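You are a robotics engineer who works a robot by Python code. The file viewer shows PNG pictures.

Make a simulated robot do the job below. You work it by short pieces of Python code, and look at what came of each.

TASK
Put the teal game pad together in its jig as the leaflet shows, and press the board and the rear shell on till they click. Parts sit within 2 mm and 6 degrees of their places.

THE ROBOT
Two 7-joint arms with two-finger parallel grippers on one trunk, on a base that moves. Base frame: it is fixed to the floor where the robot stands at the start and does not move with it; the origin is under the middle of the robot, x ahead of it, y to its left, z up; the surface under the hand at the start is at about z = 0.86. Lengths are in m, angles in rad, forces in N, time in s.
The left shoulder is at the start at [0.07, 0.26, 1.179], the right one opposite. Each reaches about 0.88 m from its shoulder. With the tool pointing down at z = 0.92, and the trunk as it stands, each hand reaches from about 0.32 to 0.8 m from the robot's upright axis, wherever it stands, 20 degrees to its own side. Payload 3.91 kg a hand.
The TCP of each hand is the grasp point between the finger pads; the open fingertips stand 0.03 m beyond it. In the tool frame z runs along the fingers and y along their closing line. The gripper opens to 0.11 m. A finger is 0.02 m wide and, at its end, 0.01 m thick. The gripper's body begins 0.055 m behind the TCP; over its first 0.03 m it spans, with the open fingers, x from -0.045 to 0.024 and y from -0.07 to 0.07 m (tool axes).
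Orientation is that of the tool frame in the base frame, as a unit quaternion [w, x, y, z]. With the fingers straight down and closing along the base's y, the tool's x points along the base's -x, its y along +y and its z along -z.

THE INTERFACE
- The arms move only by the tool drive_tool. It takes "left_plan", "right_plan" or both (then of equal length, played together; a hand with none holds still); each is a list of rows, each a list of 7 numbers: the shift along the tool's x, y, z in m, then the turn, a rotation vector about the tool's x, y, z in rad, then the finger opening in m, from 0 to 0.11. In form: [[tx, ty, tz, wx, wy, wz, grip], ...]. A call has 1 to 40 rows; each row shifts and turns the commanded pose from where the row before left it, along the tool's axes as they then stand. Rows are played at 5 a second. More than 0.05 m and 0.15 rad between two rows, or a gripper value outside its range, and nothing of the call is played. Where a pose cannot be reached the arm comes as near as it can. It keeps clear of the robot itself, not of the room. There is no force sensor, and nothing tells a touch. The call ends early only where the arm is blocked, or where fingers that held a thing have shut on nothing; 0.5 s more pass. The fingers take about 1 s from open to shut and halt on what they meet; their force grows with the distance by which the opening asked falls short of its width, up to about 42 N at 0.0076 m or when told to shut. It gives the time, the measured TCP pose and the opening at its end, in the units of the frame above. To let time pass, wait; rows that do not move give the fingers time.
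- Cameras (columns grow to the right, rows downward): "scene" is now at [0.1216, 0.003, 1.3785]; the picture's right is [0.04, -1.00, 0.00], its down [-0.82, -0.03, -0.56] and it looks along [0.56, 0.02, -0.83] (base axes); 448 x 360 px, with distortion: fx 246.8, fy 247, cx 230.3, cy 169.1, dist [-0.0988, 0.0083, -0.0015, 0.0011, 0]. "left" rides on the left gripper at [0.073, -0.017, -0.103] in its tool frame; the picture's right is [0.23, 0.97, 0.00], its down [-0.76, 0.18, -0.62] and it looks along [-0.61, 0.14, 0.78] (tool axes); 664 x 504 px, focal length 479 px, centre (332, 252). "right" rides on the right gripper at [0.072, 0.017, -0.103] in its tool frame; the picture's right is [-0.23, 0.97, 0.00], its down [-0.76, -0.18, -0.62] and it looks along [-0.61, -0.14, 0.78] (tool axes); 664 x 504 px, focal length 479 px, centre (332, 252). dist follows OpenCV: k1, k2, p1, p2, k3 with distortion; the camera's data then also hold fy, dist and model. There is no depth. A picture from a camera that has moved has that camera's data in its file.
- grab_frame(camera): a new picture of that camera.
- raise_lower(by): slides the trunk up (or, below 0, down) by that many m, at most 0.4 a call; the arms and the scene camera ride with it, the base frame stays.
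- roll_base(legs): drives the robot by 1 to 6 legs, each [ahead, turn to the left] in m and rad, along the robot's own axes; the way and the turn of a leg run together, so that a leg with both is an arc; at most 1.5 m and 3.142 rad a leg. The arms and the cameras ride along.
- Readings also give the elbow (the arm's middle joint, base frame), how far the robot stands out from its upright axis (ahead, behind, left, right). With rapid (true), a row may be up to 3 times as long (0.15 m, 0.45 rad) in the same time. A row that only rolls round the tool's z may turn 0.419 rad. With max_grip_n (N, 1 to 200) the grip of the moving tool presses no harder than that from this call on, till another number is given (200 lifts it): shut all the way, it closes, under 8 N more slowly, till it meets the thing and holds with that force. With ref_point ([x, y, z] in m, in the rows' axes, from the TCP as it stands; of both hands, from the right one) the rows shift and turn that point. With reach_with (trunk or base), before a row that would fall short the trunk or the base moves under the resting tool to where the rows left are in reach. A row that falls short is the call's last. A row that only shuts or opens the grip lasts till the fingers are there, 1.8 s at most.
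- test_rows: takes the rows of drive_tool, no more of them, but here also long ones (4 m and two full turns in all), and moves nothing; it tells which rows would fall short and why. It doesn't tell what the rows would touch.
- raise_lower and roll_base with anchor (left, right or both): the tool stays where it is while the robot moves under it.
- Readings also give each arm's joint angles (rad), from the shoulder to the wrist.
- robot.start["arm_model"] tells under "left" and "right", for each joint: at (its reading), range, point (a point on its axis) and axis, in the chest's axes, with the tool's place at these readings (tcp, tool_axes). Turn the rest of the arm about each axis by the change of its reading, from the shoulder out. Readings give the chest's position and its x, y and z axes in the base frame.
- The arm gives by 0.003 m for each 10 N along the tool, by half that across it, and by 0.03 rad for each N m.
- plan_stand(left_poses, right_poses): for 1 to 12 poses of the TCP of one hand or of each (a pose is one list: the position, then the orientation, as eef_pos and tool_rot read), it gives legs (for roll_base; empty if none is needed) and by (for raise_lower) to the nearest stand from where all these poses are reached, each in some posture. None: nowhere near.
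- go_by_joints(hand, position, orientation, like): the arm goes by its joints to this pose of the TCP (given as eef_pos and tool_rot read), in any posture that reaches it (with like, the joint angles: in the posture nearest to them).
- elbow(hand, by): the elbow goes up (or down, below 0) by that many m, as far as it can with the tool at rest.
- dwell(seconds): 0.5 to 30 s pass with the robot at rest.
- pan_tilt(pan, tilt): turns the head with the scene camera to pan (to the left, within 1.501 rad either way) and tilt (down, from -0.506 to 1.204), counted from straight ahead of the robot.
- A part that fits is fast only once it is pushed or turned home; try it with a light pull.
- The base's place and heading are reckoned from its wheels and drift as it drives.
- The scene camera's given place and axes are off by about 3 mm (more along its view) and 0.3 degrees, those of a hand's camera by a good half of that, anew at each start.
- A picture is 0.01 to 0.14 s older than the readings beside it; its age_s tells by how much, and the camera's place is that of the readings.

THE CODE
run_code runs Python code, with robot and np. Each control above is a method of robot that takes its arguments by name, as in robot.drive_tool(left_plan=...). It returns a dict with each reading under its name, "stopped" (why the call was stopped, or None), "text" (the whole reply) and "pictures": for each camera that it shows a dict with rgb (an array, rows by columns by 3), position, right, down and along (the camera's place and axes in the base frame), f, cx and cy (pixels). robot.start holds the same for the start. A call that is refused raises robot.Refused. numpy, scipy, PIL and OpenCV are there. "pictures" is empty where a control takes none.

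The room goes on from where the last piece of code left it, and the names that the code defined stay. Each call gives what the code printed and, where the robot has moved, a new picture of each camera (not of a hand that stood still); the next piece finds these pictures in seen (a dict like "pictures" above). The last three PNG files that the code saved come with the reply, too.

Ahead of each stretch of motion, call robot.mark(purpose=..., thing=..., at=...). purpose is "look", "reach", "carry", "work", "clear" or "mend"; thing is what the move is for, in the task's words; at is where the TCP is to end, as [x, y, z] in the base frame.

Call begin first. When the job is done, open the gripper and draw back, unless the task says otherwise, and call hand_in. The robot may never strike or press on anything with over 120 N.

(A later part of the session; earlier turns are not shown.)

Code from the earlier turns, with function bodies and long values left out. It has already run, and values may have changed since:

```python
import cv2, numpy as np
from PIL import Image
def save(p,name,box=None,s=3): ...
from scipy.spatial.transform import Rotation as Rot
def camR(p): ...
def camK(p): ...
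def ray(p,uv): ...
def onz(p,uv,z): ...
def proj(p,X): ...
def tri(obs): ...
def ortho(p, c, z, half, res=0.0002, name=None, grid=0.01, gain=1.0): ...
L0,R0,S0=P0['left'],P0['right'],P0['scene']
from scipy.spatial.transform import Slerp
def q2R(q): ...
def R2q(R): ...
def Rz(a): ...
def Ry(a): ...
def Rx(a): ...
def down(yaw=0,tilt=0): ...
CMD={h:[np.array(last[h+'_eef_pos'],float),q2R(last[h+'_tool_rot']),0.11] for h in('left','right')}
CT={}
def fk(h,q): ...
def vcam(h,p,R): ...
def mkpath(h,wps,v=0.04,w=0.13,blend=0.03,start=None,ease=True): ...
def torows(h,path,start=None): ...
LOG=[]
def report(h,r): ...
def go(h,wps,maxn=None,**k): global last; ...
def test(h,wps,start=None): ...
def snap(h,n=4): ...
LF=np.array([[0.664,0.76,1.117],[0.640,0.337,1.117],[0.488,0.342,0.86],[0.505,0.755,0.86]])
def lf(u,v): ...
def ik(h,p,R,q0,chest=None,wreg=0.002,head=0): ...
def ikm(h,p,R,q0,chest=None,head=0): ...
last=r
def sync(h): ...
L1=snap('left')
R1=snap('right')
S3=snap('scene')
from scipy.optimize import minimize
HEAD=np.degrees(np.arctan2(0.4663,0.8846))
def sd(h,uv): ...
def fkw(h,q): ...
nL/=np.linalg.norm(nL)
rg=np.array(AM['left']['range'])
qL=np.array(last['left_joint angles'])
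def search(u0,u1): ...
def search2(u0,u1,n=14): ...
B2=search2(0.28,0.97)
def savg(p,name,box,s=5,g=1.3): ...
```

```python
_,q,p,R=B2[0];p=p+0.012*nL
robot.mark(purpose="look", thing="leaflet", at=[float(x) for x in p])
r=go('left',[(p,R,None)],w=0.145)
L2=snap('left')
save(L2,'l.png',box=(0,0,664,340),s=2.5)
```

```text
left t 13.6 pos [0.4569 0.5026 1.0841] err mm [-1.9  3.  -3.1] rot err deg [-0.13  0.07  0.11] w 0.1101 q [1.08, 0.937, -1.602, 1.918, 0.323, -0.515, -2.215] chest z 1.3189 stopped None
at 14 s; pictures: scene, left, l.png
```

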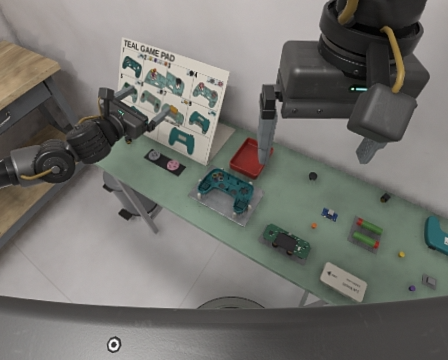

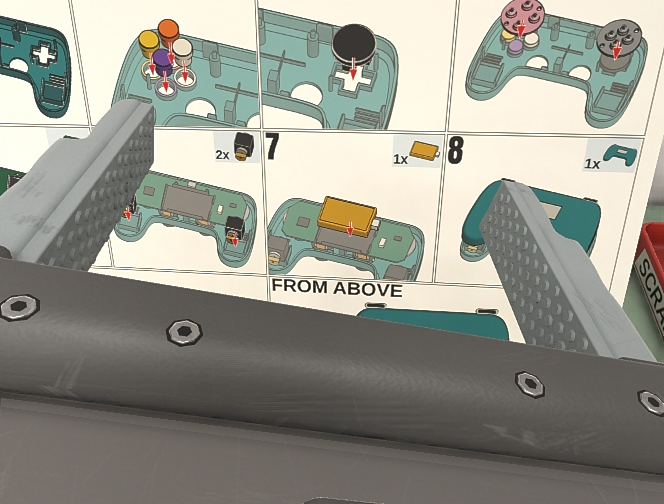

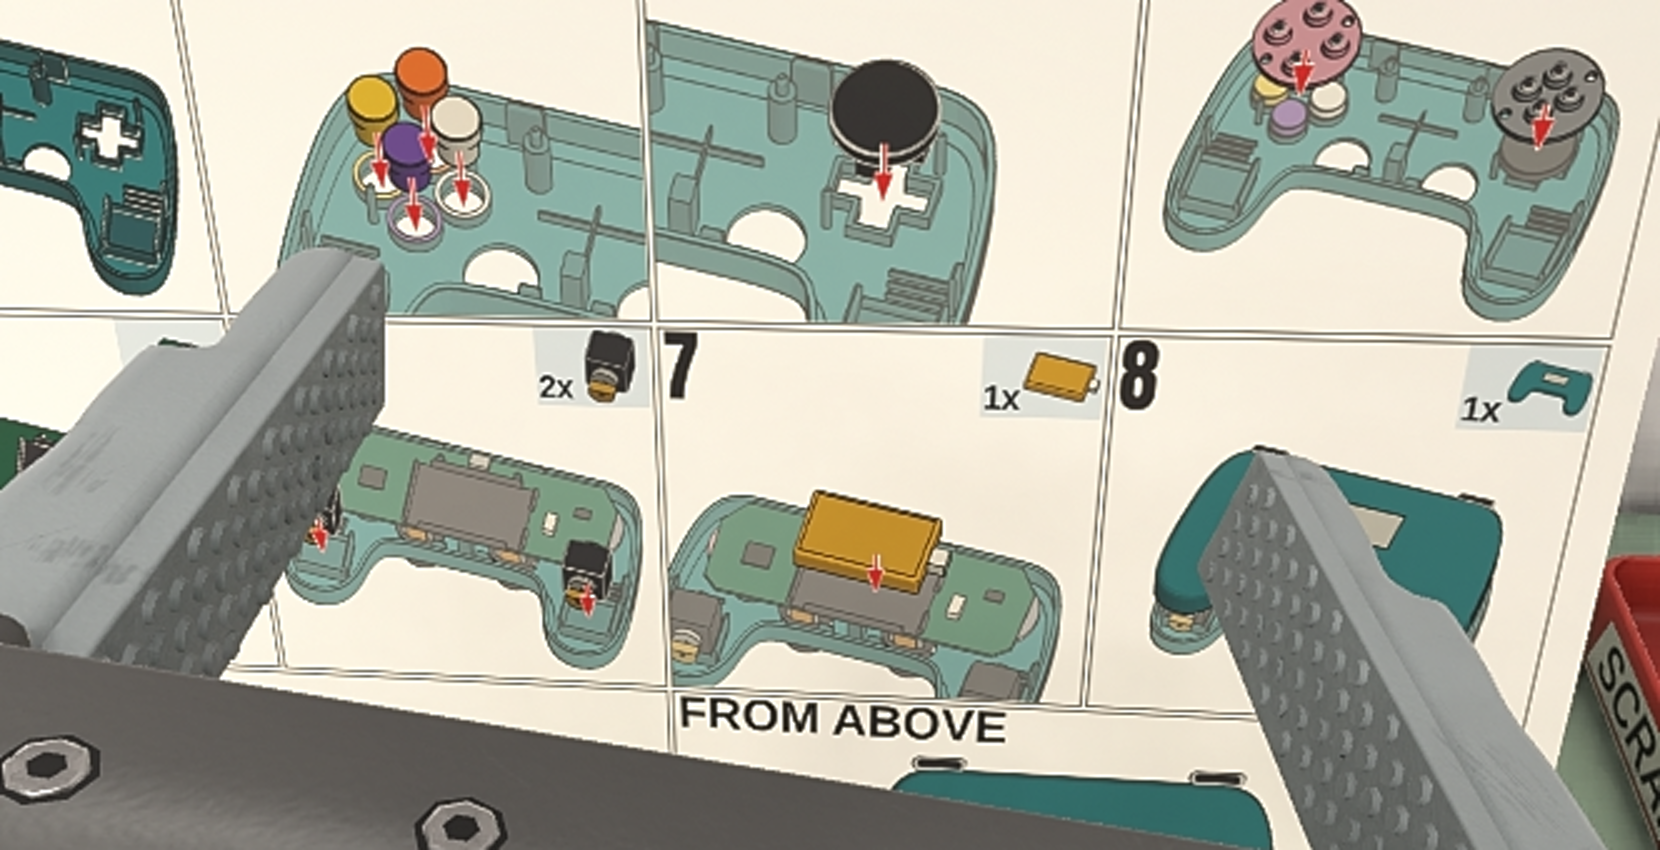

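```python
savg(L2,'a.png',(100,0,410,135),s=5,g=1.2)
savg(L2,'b.png',(455,0,660,135),s=7,g=1.2)
savg(L2,'c.png',(110,130,445,290),s=5,g=1.2)
print(L2['position'],r['pictures'].keys(),[ (k,v['position']) for k,v in r['pictures'].items()],vcam('left',*CMD['left'][:2])['position'],seen['left']['position'])
print(robot.grab_frame(camera='left')['text'])
print(r['text'])
```

```text
[0.3706 0.4947 1.1777] dict_keys([]) [] [0.371  0.4934 1.1793] [0.3706 0.4947 1.1777]
taken
t: 13.6
left_eef_pos: [0.4569, 0.5026, 1.0841]
left_tool_rot: [-0.103, 0.767, -0.088, 0.627]
left_gripper_width: 0.1101
left_joint angles: [1.08, 0.937, -1.602, 1.918, 0.323, -0.515, -2.215]
left_elbow: [0.0011, 0.6205, 1.2011]
right_eef_pos: [0.3119, 0.0536, 1.3152]
right_tool_rot: [0.0, -0.241, 0.971, 0.0]
right_gripper_width: 0.1101
right_joint angles: [2.225, 0.29, -1.215, 2.32, -1.461, 0.813, -2.517]
right_elbow: [0.4765, -0.1323, 1.5531]
left joints allow a turn about the tool's z of: [0.873, -5.411]
trunk travel left (down, up): [-0.829, 0.111]
robot x, y, heading: [-0.0001, 0.0009, 0.482]
stands out: [0.696, 0.284, 0.617, 0.418]
chest position: [0.0001, -0.0002, 1.3189]
chest axes: [[0.8846, 0.4663, -0.0003], [-0.4663, 0.8846, 0.0], [0.0002, 0.0002, 1.0]]
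head pan, tilt: [0.0, 0.97]
at 14 s; pictures: a.png, b.png, c.png
```

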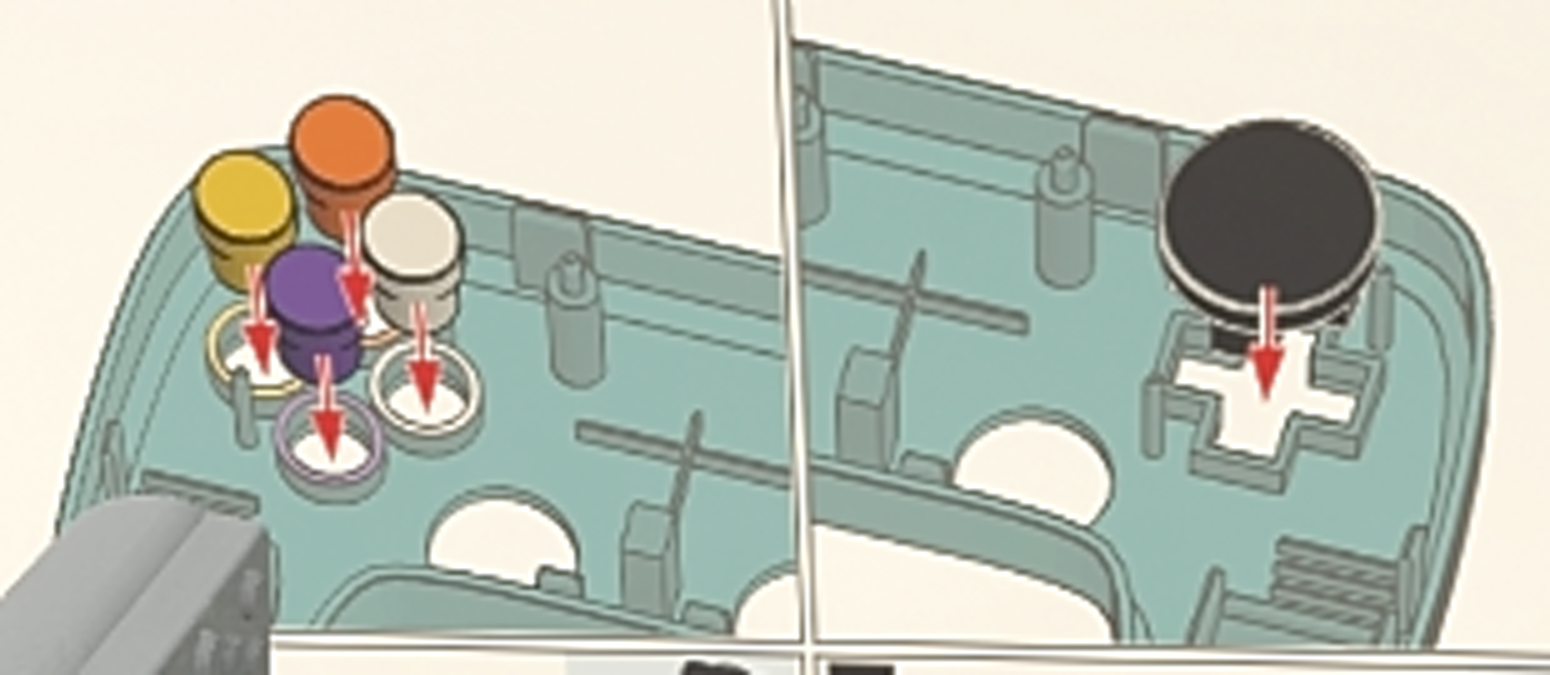

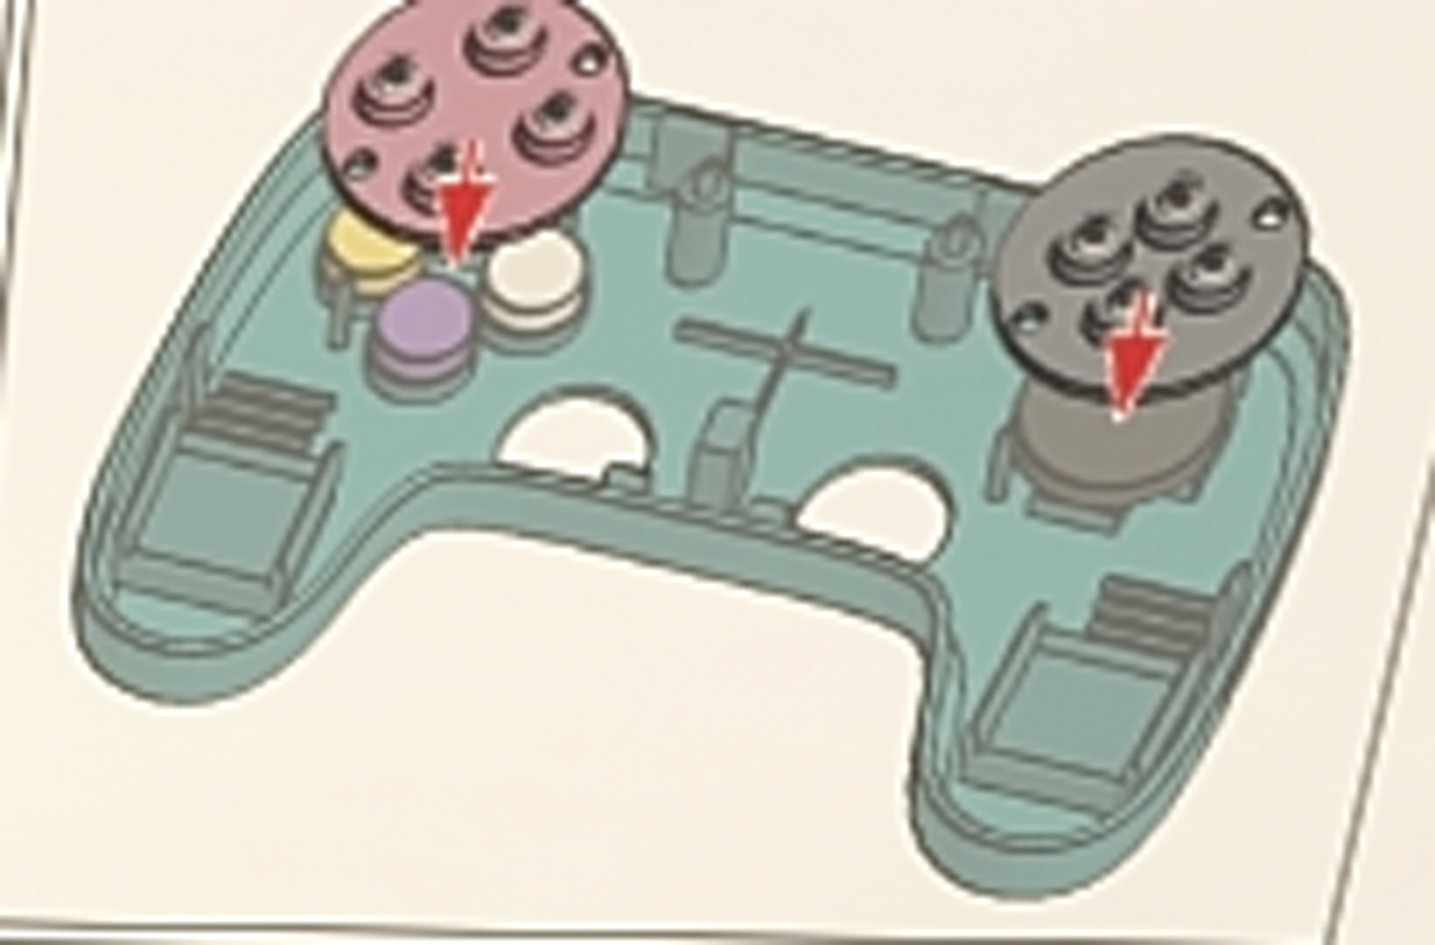

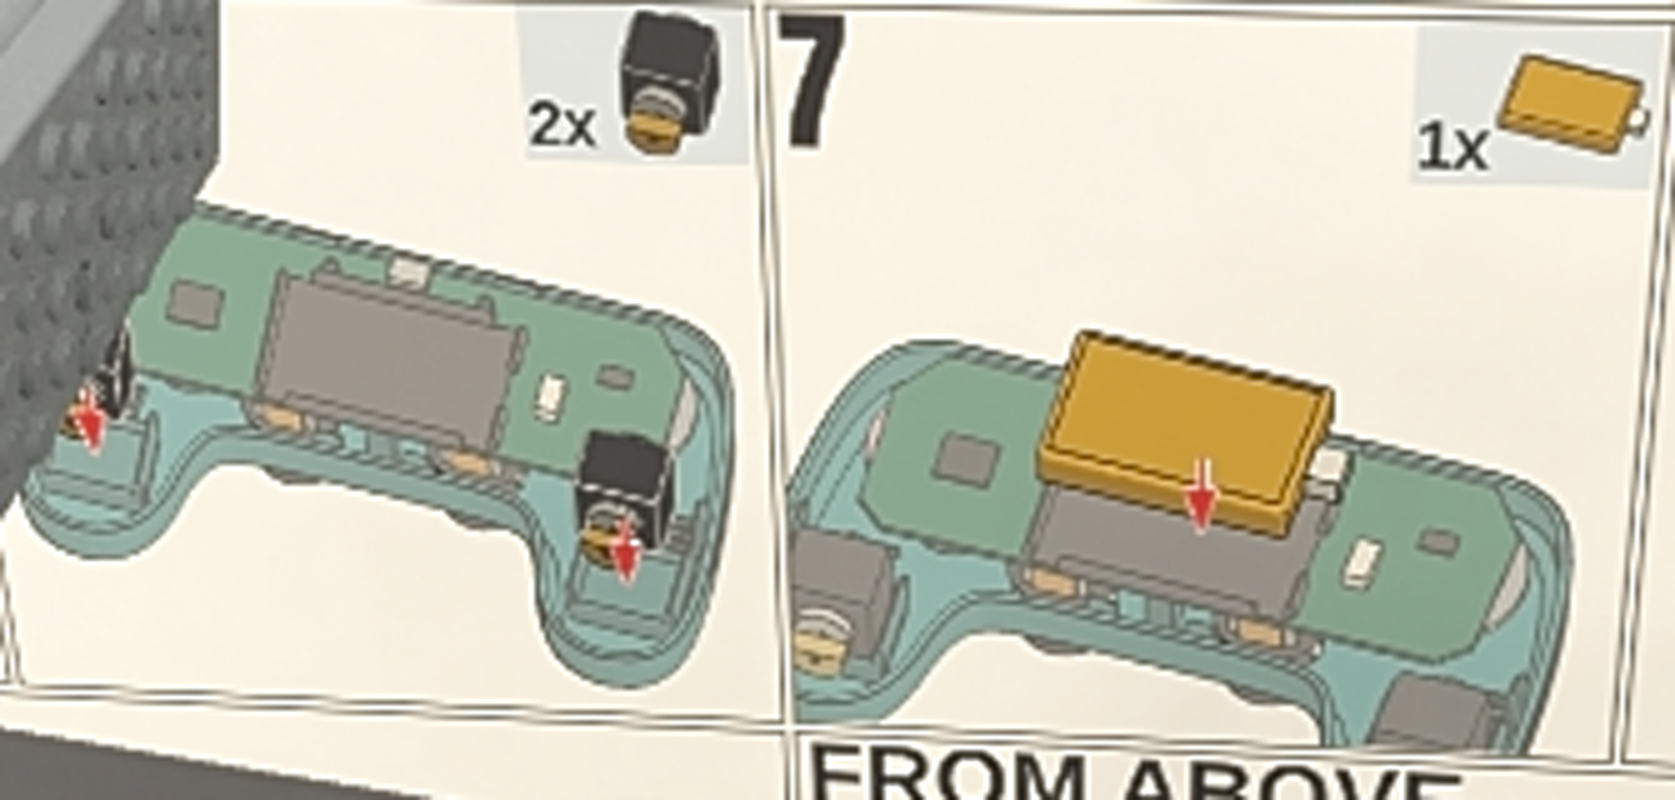

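```python
qL=np.array(last['left_joint angles']);qR=np.array(last['right_joint angles'])
JP=np.array([(0.465,0.29,0.88),(0.455,0.19,0.88),(0.385,0.31,0.88),(0.38,0.18,0.88),(0.49,0.32,0.88)])
for cam,yaw,pitch,roll in [((0.22,0.50,1.04),-52,0,0),((0.27,0.52,1.05),-60,5,0),((0.27,0.52,1.05),-60,5,-20),((0.27,0.52,1.05),-60,5,20),((0.30,0.53,1.05),-66,5,-13)]:
    R=Rz(yaw)@Ry(pitch)@np.array([[0,0,1.],[0,-1,0],[1,0,0]])@Rz(roll);p=np.array(cam)-R@CT['left'][0]
    q,e,m,j=ikm('left',p,R,qL,head=HEAD);c=vcam('left',p,R)
    print(p,np.round(q,2),round(e,4),round(m,2),j,'elbow',fkw('left',q)[2][3],np.round(proj(c,JP)).tolist(),np.round(sd('left',proj(c,JP))))
    test('left',[(p,R,None)])
print('orange',onz(R1,(228.7,74.5),0.872),onz(S3,(313.7,225.3),0.872),tri([(R1,(228.7,74.5)),(S3,(313.7,225.3))]))
savg(R1,'a.png',(375,40,545,190),s=7)
```

```text
[0.2696 0.4068 0.9686] [ 0.85  1.06 -1.79  1.69  0.36  0.81 -2.2 ] 0.0 0.77 3 elbow [-0.0698  0.6129  1.1732] [[193.0, 130.0], [296.0, 111.0], [253.0, 192.0], [374.0, 147.0], [132.0, 123.0]] [ 39. 112. 102. 128. -23.]
every row is in reach
[0.3028 0.4265 0.9698] [ 1.01  0.98 -1.82  1.54  0.17  0.93 -2.2 ] 0.0 0.74 3 elbow [-0.0273  0.6169  1.1867] [[207.0, 114.0], [301.0, 82.0], [286.0, 180.0], [385.0, 117.0], [144.0, 112.0]] [ 53.  83. 119. 118. -11.]
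every row is in reach
[0.2831 0.4141 0.9804] [ 0.97  1.05 -1.76  1.65  0.09  0.88 -1.91] 0.0 0.8 3 elbow [-0.0501  0.6201  1.1918] [[135.0, 57.0], [244.0, 60.0], [201.0, 153.0], [316.0, 123.0], [65.0, 31.0]] [ 42.  61.  47. 124.  32.]
every row is in reach
[0.3248 0.4394 0.9679] [ 1.05  0.93 -1.89  1.44  0.28  0.98 -2.45] 0.0 0.55 7 elbow [-0.0039  0.6136  1.1858] [[281.0, 143.0], [359.0, 83.0], [371.0, 182.0], [452.0, 88.0], [227.0, 159.0]] [127.  84. 118.  89.  73.]
every row is in reach
[0.3089 0.4268 0.9758] [ 1.05  0.94 -1.81  1.48  0.06  1.04 -2.01] 0.0 0.76 3 elbow [-0.0085  0.6156  1.1892] [[156.0, 88.0], [253.0, 68.0], [240.0, 173.0], [334.0, 119.0], [87.0, 74.0]] [ 13.  69.  86. 120.  39.]
every row is in reach
orange [ 0.4428 -0.0299  0.872 ] [ 0.44  -0.031  0.872] (array([ 0.4501, -0.033 ,  0.8524]), [array([-0.6, -0.2]), array([-0.2, -0.1])])
at 14 s; pictures: scene, a.png
```

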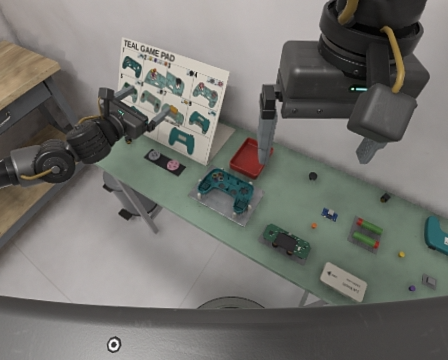

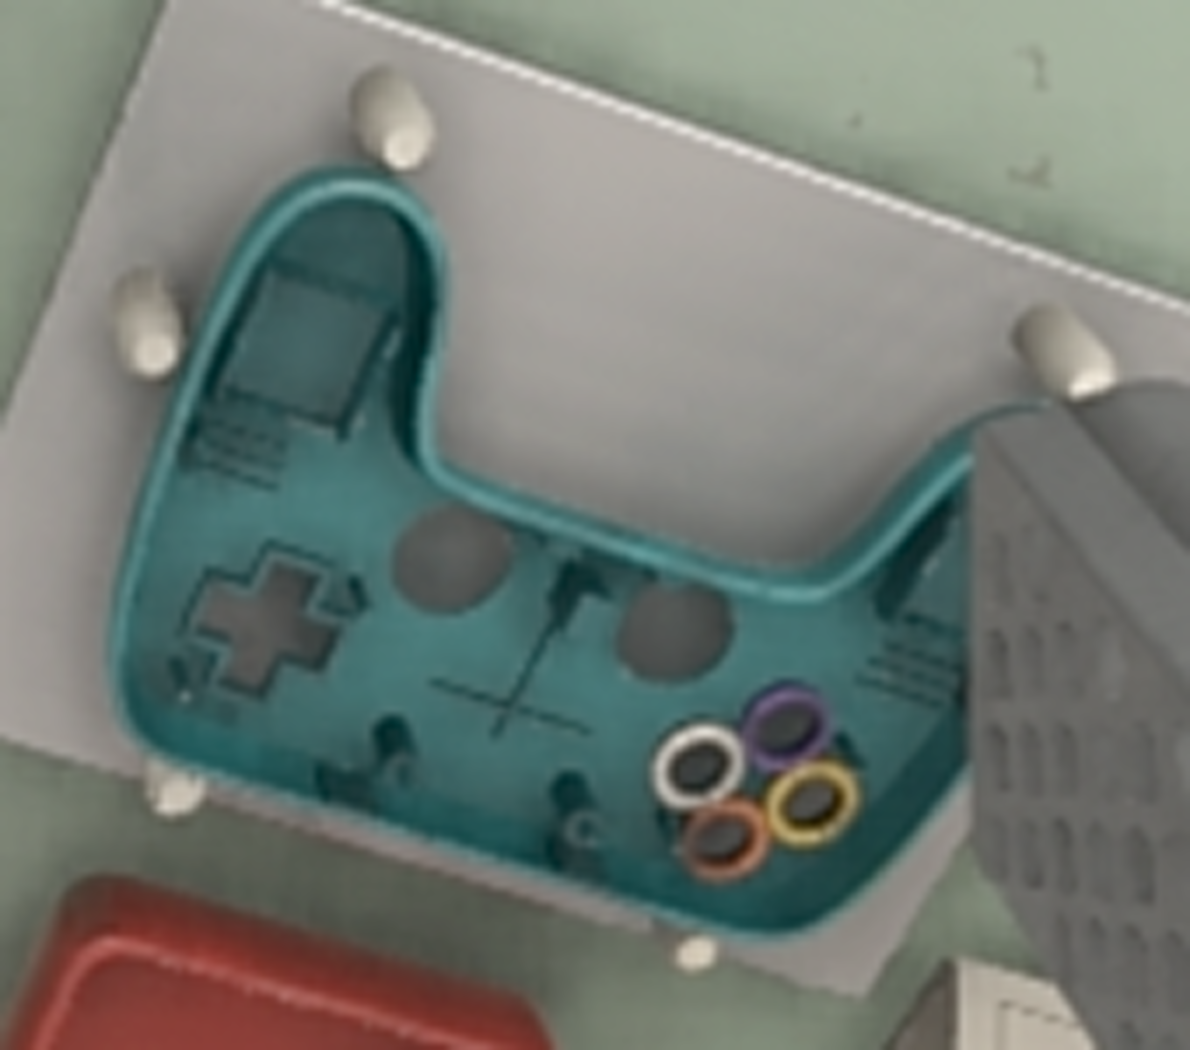

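```python
def go2(wl,wr,maxn=None,**k):
    global last
    W={'left':wl,'right':wr};paths={h:mkpath(h,W[h],**k) for h in W}
    n=max(len(p) for p in paths.values())
    for h in W:
        P=[tuple(CMD[h])]+paths[h];m=len(P)-1
        if m<n:
            sl=Slerp(np.arange(m+1),Rot.from_matrix([x[1] for x in P]));pp=np.array([x[0] for x in P])
            paths[h]=[(np.array([np.interp(t,np.arange(m+1),pp[:,i]) for i in range(3)]),sl(t).as_matrix(),float(np.interp(t,np.arange(m+1),[x[2] for x in P]))) for t in np.linspace(0,m,n+1)[1:]]
    rows={h:torows(h,paths[h]) for h in W};n=max(len(x) for x in rows.values())
    for h in W: rows[h]+=[[0,0,0,0,0,0,rows[h][-1][6]]]*(n-len(rows[h]))
    r=robot.drive_tool(left_plan=rows['left'],right_plan=rows['right']);last=r
    for h in W: CMD[h]=list(paths[h][-1]);report(h,r);LOG.append((h,[np.copy(x) for x in CMD[h]],{a:b for a,b in r.items() if a!='pictures'}))
    return r
RPARK=Rz(-60)@Ry(5)@np.array([[0,0,1.],[0,-1,0],[1,0,0]])@Rz(13);PPARK=np.array((0.27,0.52,1.05))-RPARK@CT['left'][0]
wl=[((0.37,0.47,1.05),Slerp([0,1],Rot.from_matrix([CMD['left'][1],RPARK]))(0.55).as_matrix(),None),(PPARK,RPARK,None)]
wr=[((0.4445,-0.031,0.96),down(-45),0.04)]
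a=test('left',wl);b=test('right',wr)
if 'every row' in a['text'] and 'every row' in b['text']:
    robot.mark(purpose="reach", thing="orange button", at=[0.4445,-0.031,0.895])
    r=go2(wl,wr)
    L3=snap('left');R2=snap('right')
    print(L3['position']-vcam('left',*CMD['left'][:2])['position'],R2['position']-vcam('right',*CMD['right'][:2])['position'])
    savg(L3,'a.png',(150,40,470,240),s=5);save(R2,'r.png',s=2)
```

```text
every row is in reach
every row is in reach
left t 16.6 pos [0.3155 0.4353 0.9674] err mm [-1.5  0.3 -0.2] rot err deg [-0.28  0.19 -0.27] w 0.1101 q [1.014, 0.953, -1.824, 1.477, 0.185, 0.969, -2.395] chest z 1.3187 stopped None
right t 16.6 pos [ 0.4467 -0.0314  0.9585] err mm [ 2.2 -0.4 -1.5] rot err deg [-0.17  0.19 -0.03] w 0.0401 q [1.679, 0.564, -2.171, 2.253, -1.079, -0.251, -1.843] chest z 1.3187 stopped None
[-0.0018  0.0003  0.0005] [ 0.0031  0.     -0.0005]
at 17 s; pictures: scene, right, left, a.png, r.png
```

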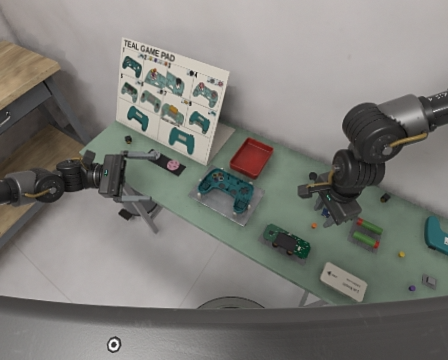

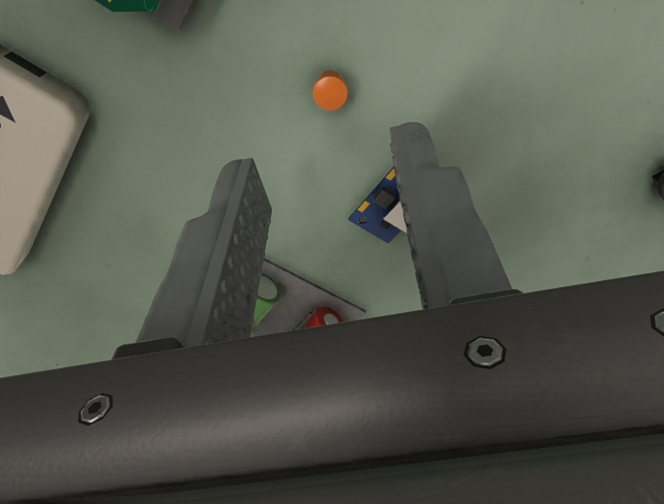

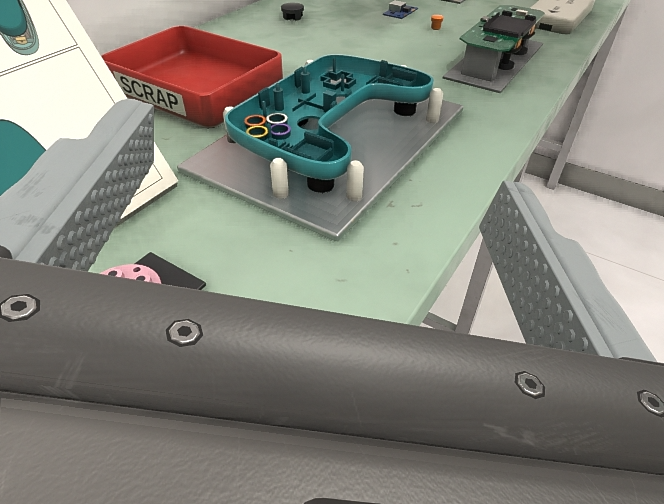

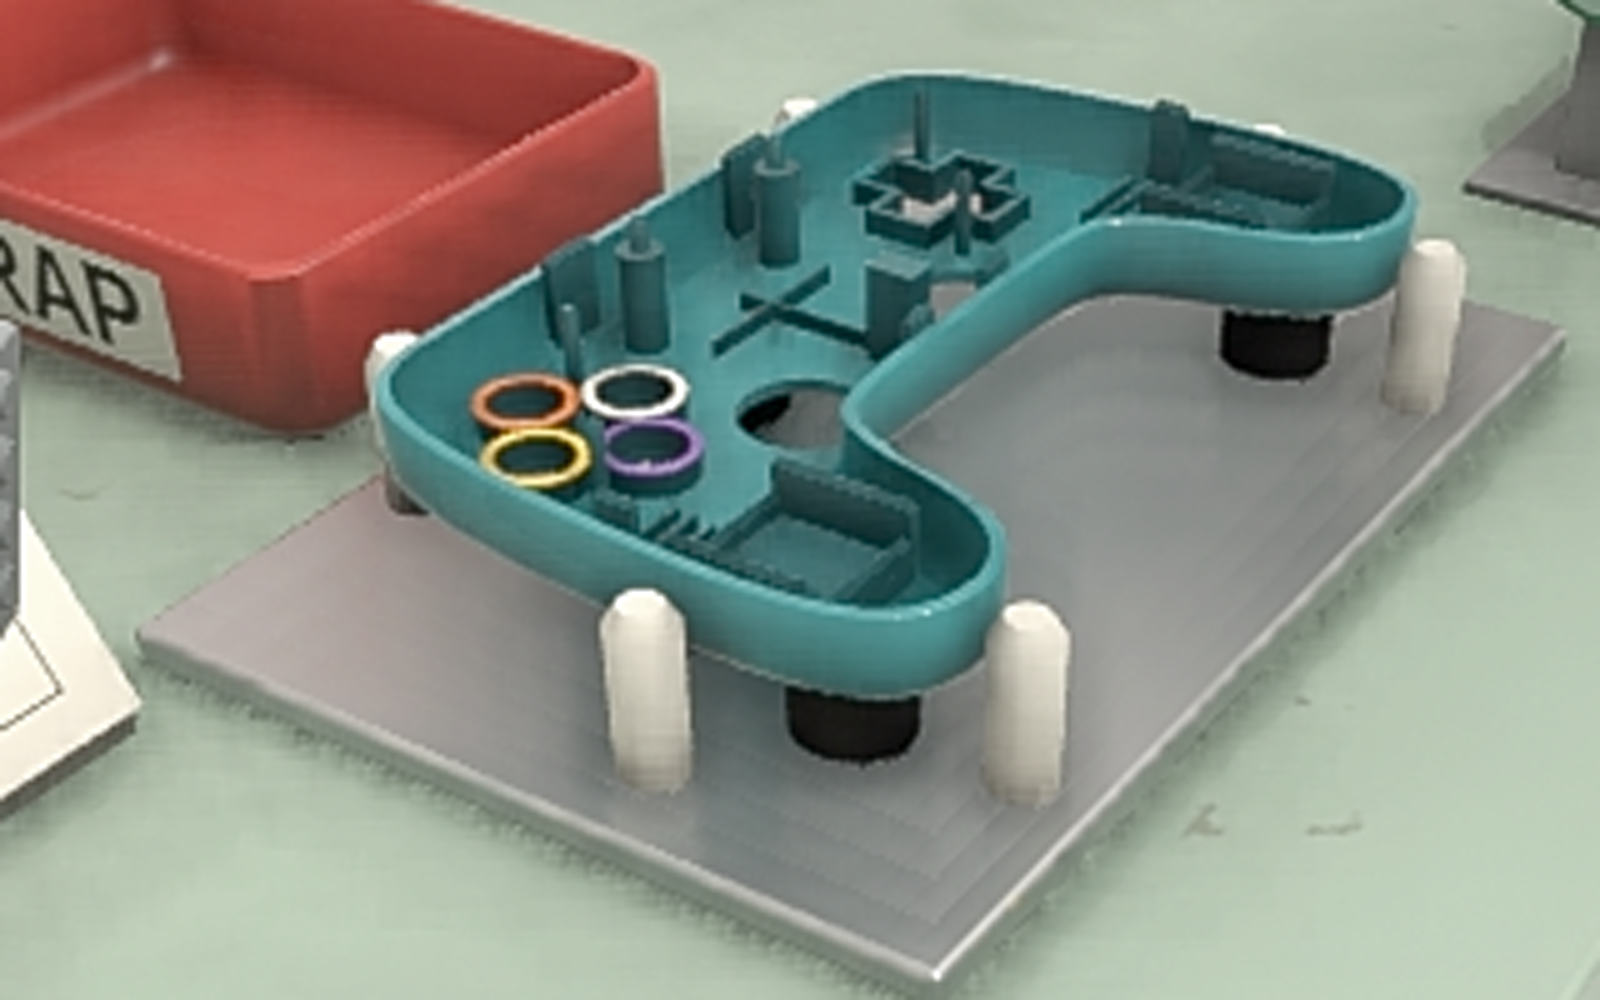

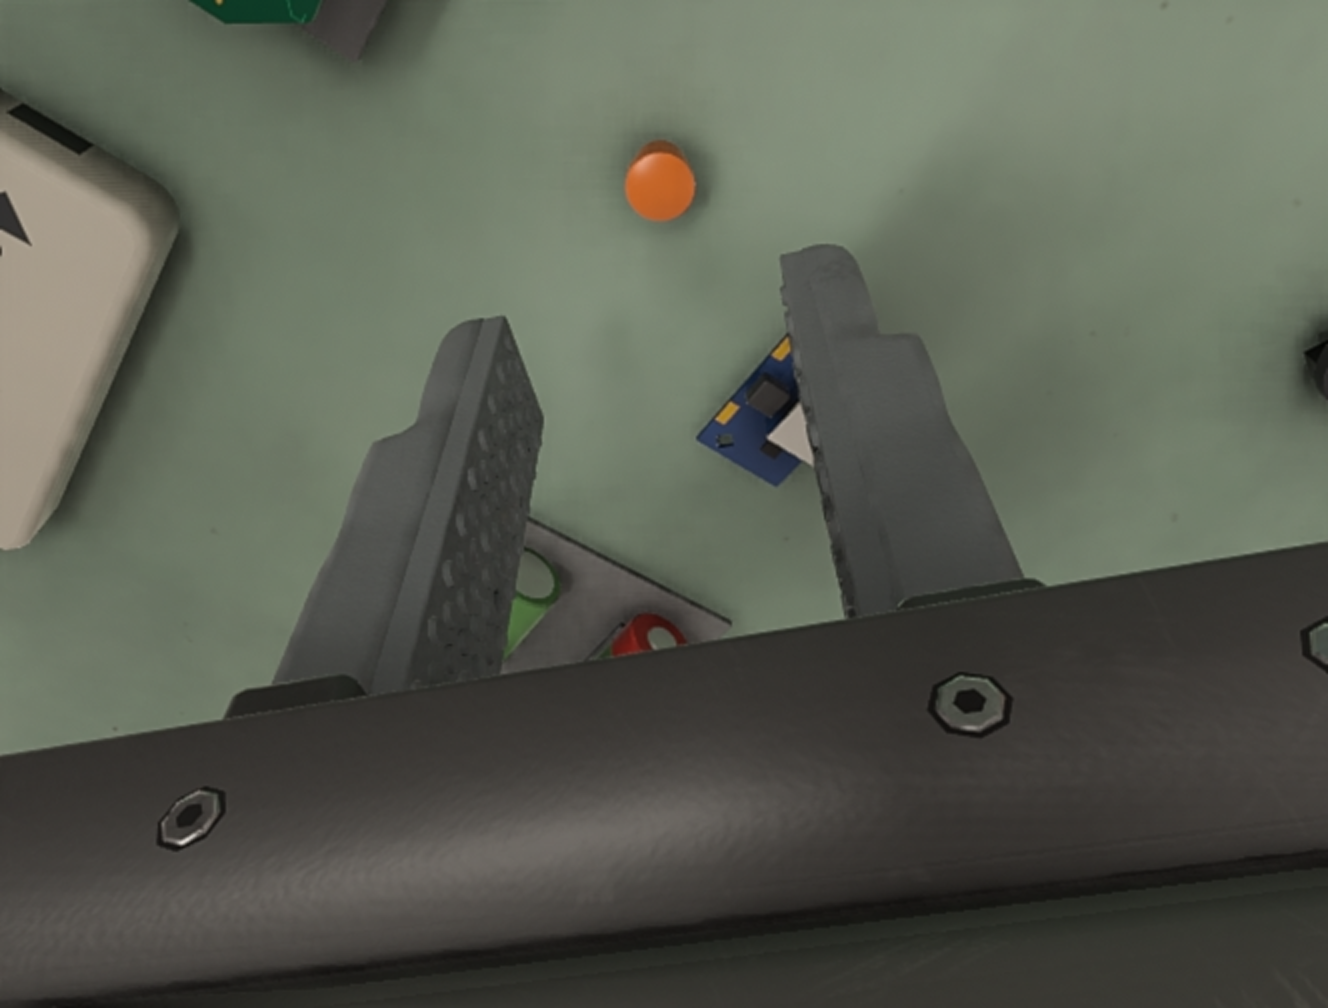

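```python
def zoom(p,box,s=10,g=1.3,marks=None,step=10,stretch=False,lines=None):
    x0,y0,x1,y1=[int(round(b)) for b in box]
    src=cv2.copyMakeBorder(np.ascontiguousarray(p['rgb']),300,300,300,300,cv2.BORDER_CONSTANT)
    im=src[y0+300:y1+300,x0+300:x1+300].astype(float)
    if stretch:
        lo,hi=np.percentile(im,[0.5,99.5]);im=np.clip((im-lo)/(hi-lo),0,1)*255
    im=(255*(im/255.)**(1/g)).astype(np.uint8)
    im=cv2.resize(im,None,fx=s,fy=s,interpolation=cv2.INTER_CUBIC)
    for x in range((x0//step+1)*step,x1,step):
        X=int((x-x0+.5)*s);cv2.putText(im,str(x),(X-12,11),0,0.38,(255,255,0),1)
        for y in range((y0//step+1)*step,y1,step): cv2.circle(im,(X,int((y-y0+.5)*s)),1,(255,255,0),-1)
    for y in range((y0//step+1)*step,y1,step): cv2.putText(im,str(y),(0,int((y-y0+.5)*s)+4),0,0.38,(255,255,0),1)
    if marks is not None:
        for m in np.array(marks).reshape(-1,2): cv2.drawMarker(im,(int(round((m[0]-x0+.5)*s-.5)),int(round((m[1]-y0+.5)*s-.5))),(255,0,0),cv2.MARKER_CROSS,7,1)
    for i,l in enumerate(lines or []):
        cv2.polylines(im,[np.round(((np.array(l)-[x0,y0]+.5)*s-.5)*16).astype(np.int32)],False,(255,0,255),1,cv2.LINE_AA,4)
    return im
def sheet(ims,name,cols=None):
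    cols=cols or len(ims);H=max(i.shape[0] for i in ims);W=max(i.shape[1] for i in ims)
    out=np.zeros((H*((len(ims)+cols-1)//cols),W*cols,3),np.uint8)
    for k,i in enumerate(ims): out[k//cols*H:k//cols*H+i.shape[0],k%cols*W:k%cols*W+i.shape[1]]=i
    Image.fromarray(out).save(name)
def tips(w): return np.array([(x,s*w/2,0.03) for s in(-1,1) for x in(0.01,-0.01)])
tc=lambda h:vcam(h,np.zeros(3),np.eye(3))
ims=[]
for p,h,w in((R1,'right',0.11),(R2,'right',0.04),(L3,'left',0.11)):
    uv=proj(tc(h),tips(w));print(uv.round(1).tolist())
    for k in(0,2):
        c=(uv[k:k+2].mean(0)/10).round()*10;ims.append(zoom(p,(c[0]-40,c[1]-40,c[0]+40,c[1]+40),s=8,marks=uv,stretch=True));print(c-40)
sheet(ims[:4],'a.png',2);sheet(ims[4:],'b.png',2)
```

```text
[[160.7, 178.0], [186.3, 227.7], [515.1, 102.5], [514.6, 163.4]]
[130. 160.]
[470.  90.]
[[265.5, 155.7], [283.9, 208.6], [394.0, 128.3], [403.1, 185.2]]
[230. 140.]
[360. 120.]
[[159.3, 101.8], [158.9, 163.1], [514.0, 177.9], [487.5, 227.9]]
[120.  90.]
[460. 160.]
at 17 s; pictures: a.png, b.png
```

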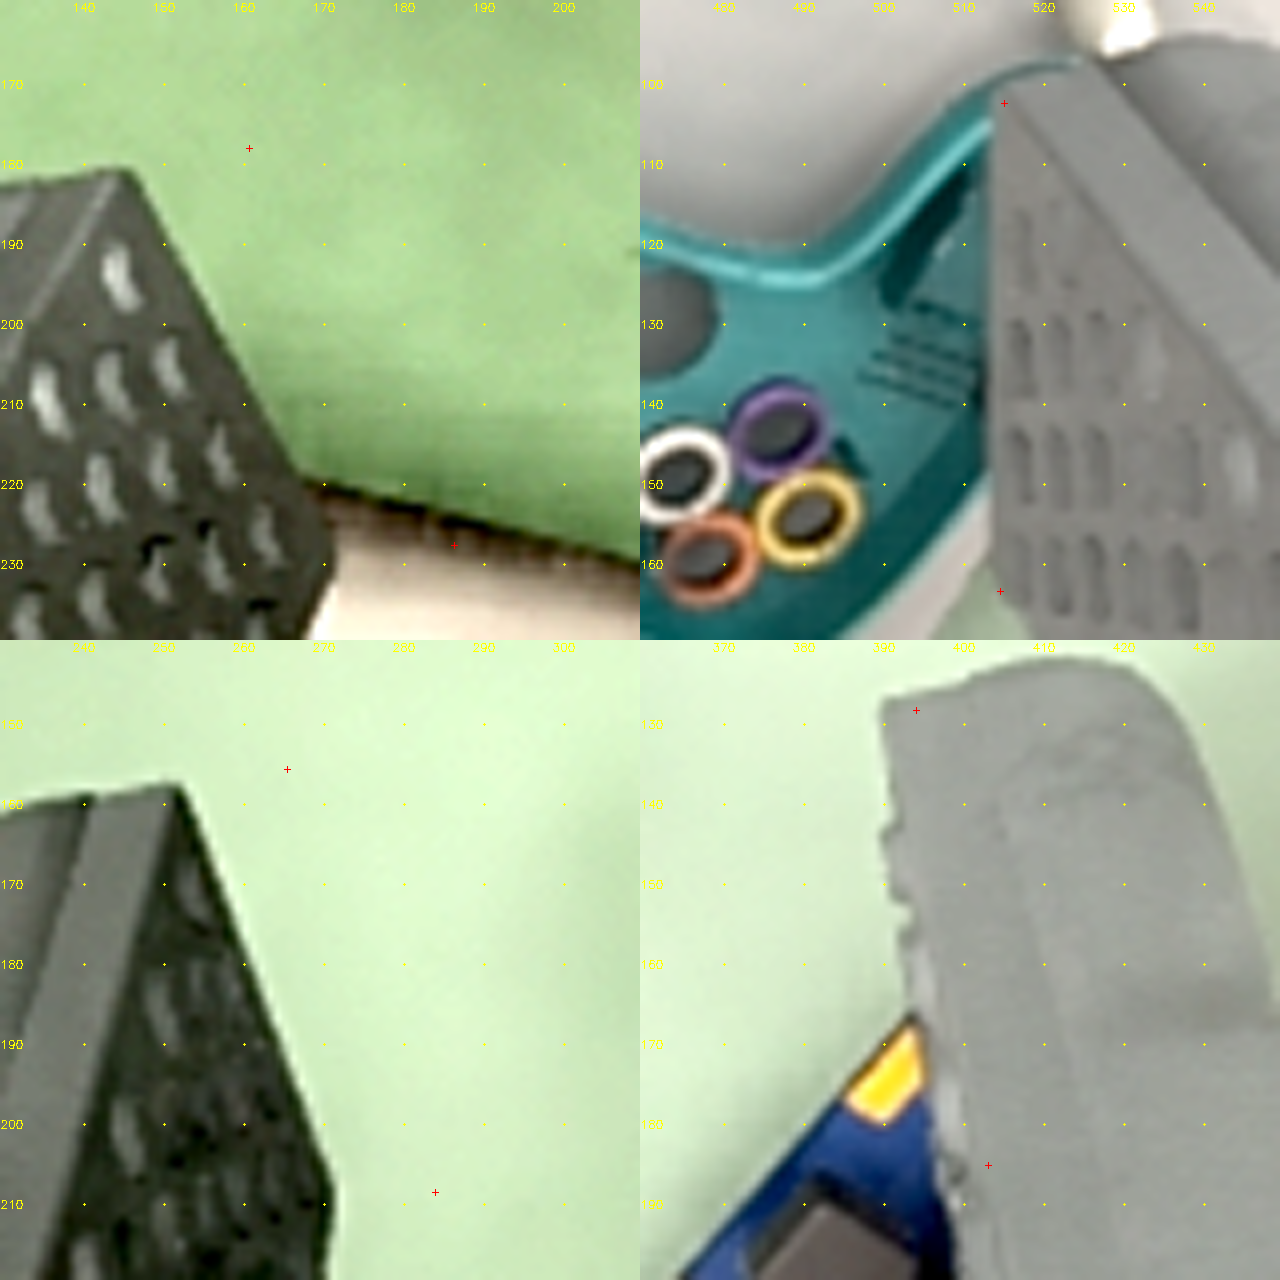

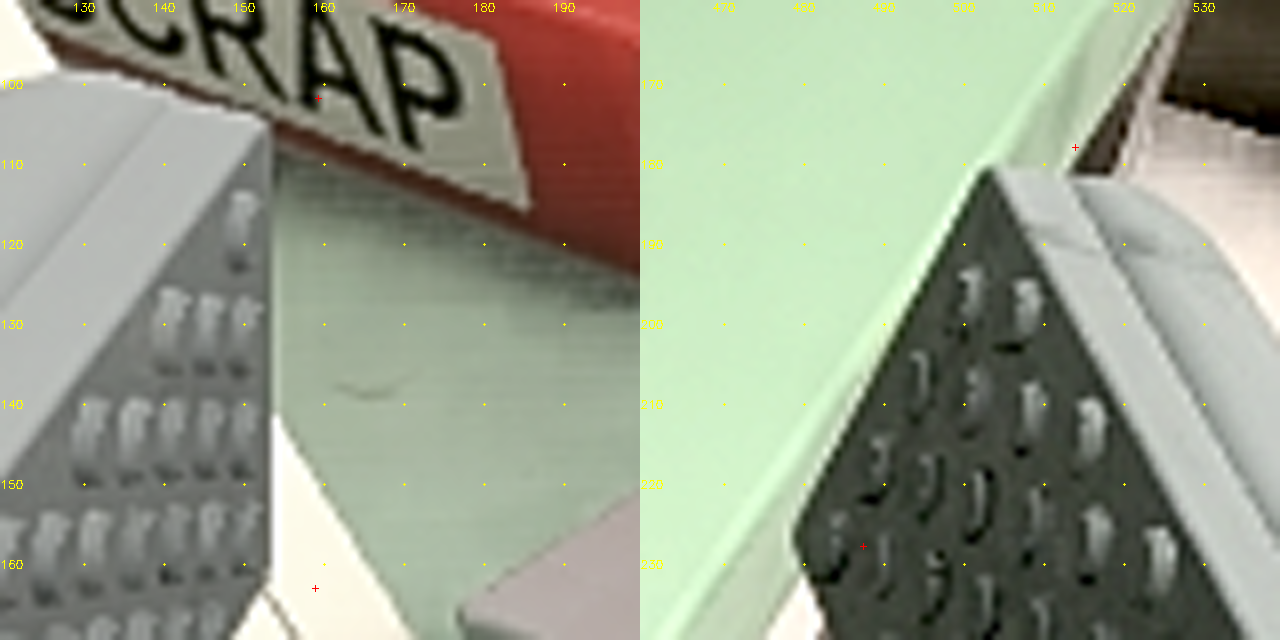

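```python
PIC=dict(L0=L0,R0=R0,L1=L1,R1=R1,L3=L3,R2=R2)
L0['h']='left';R0['h']='right';EPO={'L0':0,'R0':0}
OBS={}
def add(pic,d,box=None,s=1):
    for n,uv in d.items(): OBS[(pic,n)]=np.array(uv,float) if box is None else np.array(box[:2])+(np.array(uv)+.5)/s-.5
add('L0',dict(pegNR=(424,148),pegR=(120,422),pegFR=(188,968),pegFL=(830,1142),pegL=(1298,783),pegNL=(1319,445),rP=(937,872),rW=(829,921),rY=(971,961),rO=(862,1007),t_A=(1013,109)),(335,10),6)
add('L1',dict(pegR=(219,33),pegFR=(176,574),pegFL=(737,1006),pegL=(1177,855),pegNL=(1233,561),rP=(880,803),rW=(780,804),rY=(893,897),rO=(795,899),t_A=(1104,184)),(100,0),7)
add('R1',dict(pegNR=(402,147),pegR=(156,355),pegFR=(174,795),pegFL=(694,953),pegNL=(1090,378),rP=(772,724),rW=(698,766),rY=(812,801),rO=(726,839),t_A=(856,120)),(375,40),7)
add('L3',dict(pegL=(641,602),pegNL=(1027,615),pegNR=(1437,248),rP=(654,448),rW=(634,392),rY=(535,458),rO=(526,400),t_A=(1302,702),plNL=(936,975),plFL=(138,633),plNR=(1565,335)),(150,40),5)
add('L0',dict(plNL=(1182,146),plFR=(622,305),t_B=(347,90),t_C=(521,298),t_D=(542,549),bO=(217.4,124.8),dpad=(344,471)),(0,0),2)
add('L1',dict(plNL=(619,178),plFR=(178,98),plFL=(474,330),t_C=(92,51),t_D=(56,285)),(0,0),2)
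add('R1',dict(plNL=(1112,176),plNR=(805,67),plFR=(722,280),t_B=(544,126),t_C=(647,273),t_D=(642,465),bO=(457,149),dpad=(505.5,400.5)),(0,0),2)
add('R0',dict(t_B=(965,214),bO=(874.5,288.5),dpad=(993.5,527)),(0,0),2)
add('R2',dict(bO=(660,186.5)),(0,0),2)
FOBS=[('right',.11,-1,1,(145.8,180.6)),('right',.11,-1,-1,(171.7,229)),('right',.11,1,1,(513.3,100.3)),('right',.11,1,-1,(513,161.5)),('right',.04,-1,1,(252.3,157.4)),('right',.04,-1,-1,(271.5,209)),('right',.04,1,1,(389.4,127)),
      ('left',.11,-1,1,(153.6,104.5)),('left',.11,-1,-1,(153.5,162)),('left',.11,1,1,(502.7,180.2)),('left',.11,1,-1,(478.3,226.5))]
for n in ('L1','R1','L3','R2'):
    p=PIC[n];print(n,p['Rt'].T@(p['position']-p['tcp']),np.degrees(Rot.from_matrix(p['Rt'].T@camR(p)@CT[p['h']][1].T).as_rotvec()))
sheet([zoom(L3,(415,0,465,40),s=14),zoom(L3,(270,0,320,40),s=14),zoom(R2,(300,62,360,118),s=12),zoom(L3,(235,95,300,145),s=11)],'a.png',2)
sheet([zoom(L3,(255,50,375,130),s=12)],'b.png')
sheet([zoom(L3,(435,0,565,100),s=10)],'c.png')
```

```text
L1 [ 0.0725 -0.0161 -0.1024] [-0.0799 -0.1286 -0.1836]
R1 [ 0.0722  0.0188 -0.104 ] [-0.0394  0.0514  0.1174]
L3 [ 0.0725 -0.0174 -0.104 ] [ 0.0444 -0.1865  0.0956]
R2 [ 0.0724  0.0159 -0.1053] [-0.077   0.3079  0.256 ]
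at 17 s; pictures: a.png, b.png, c.png
```

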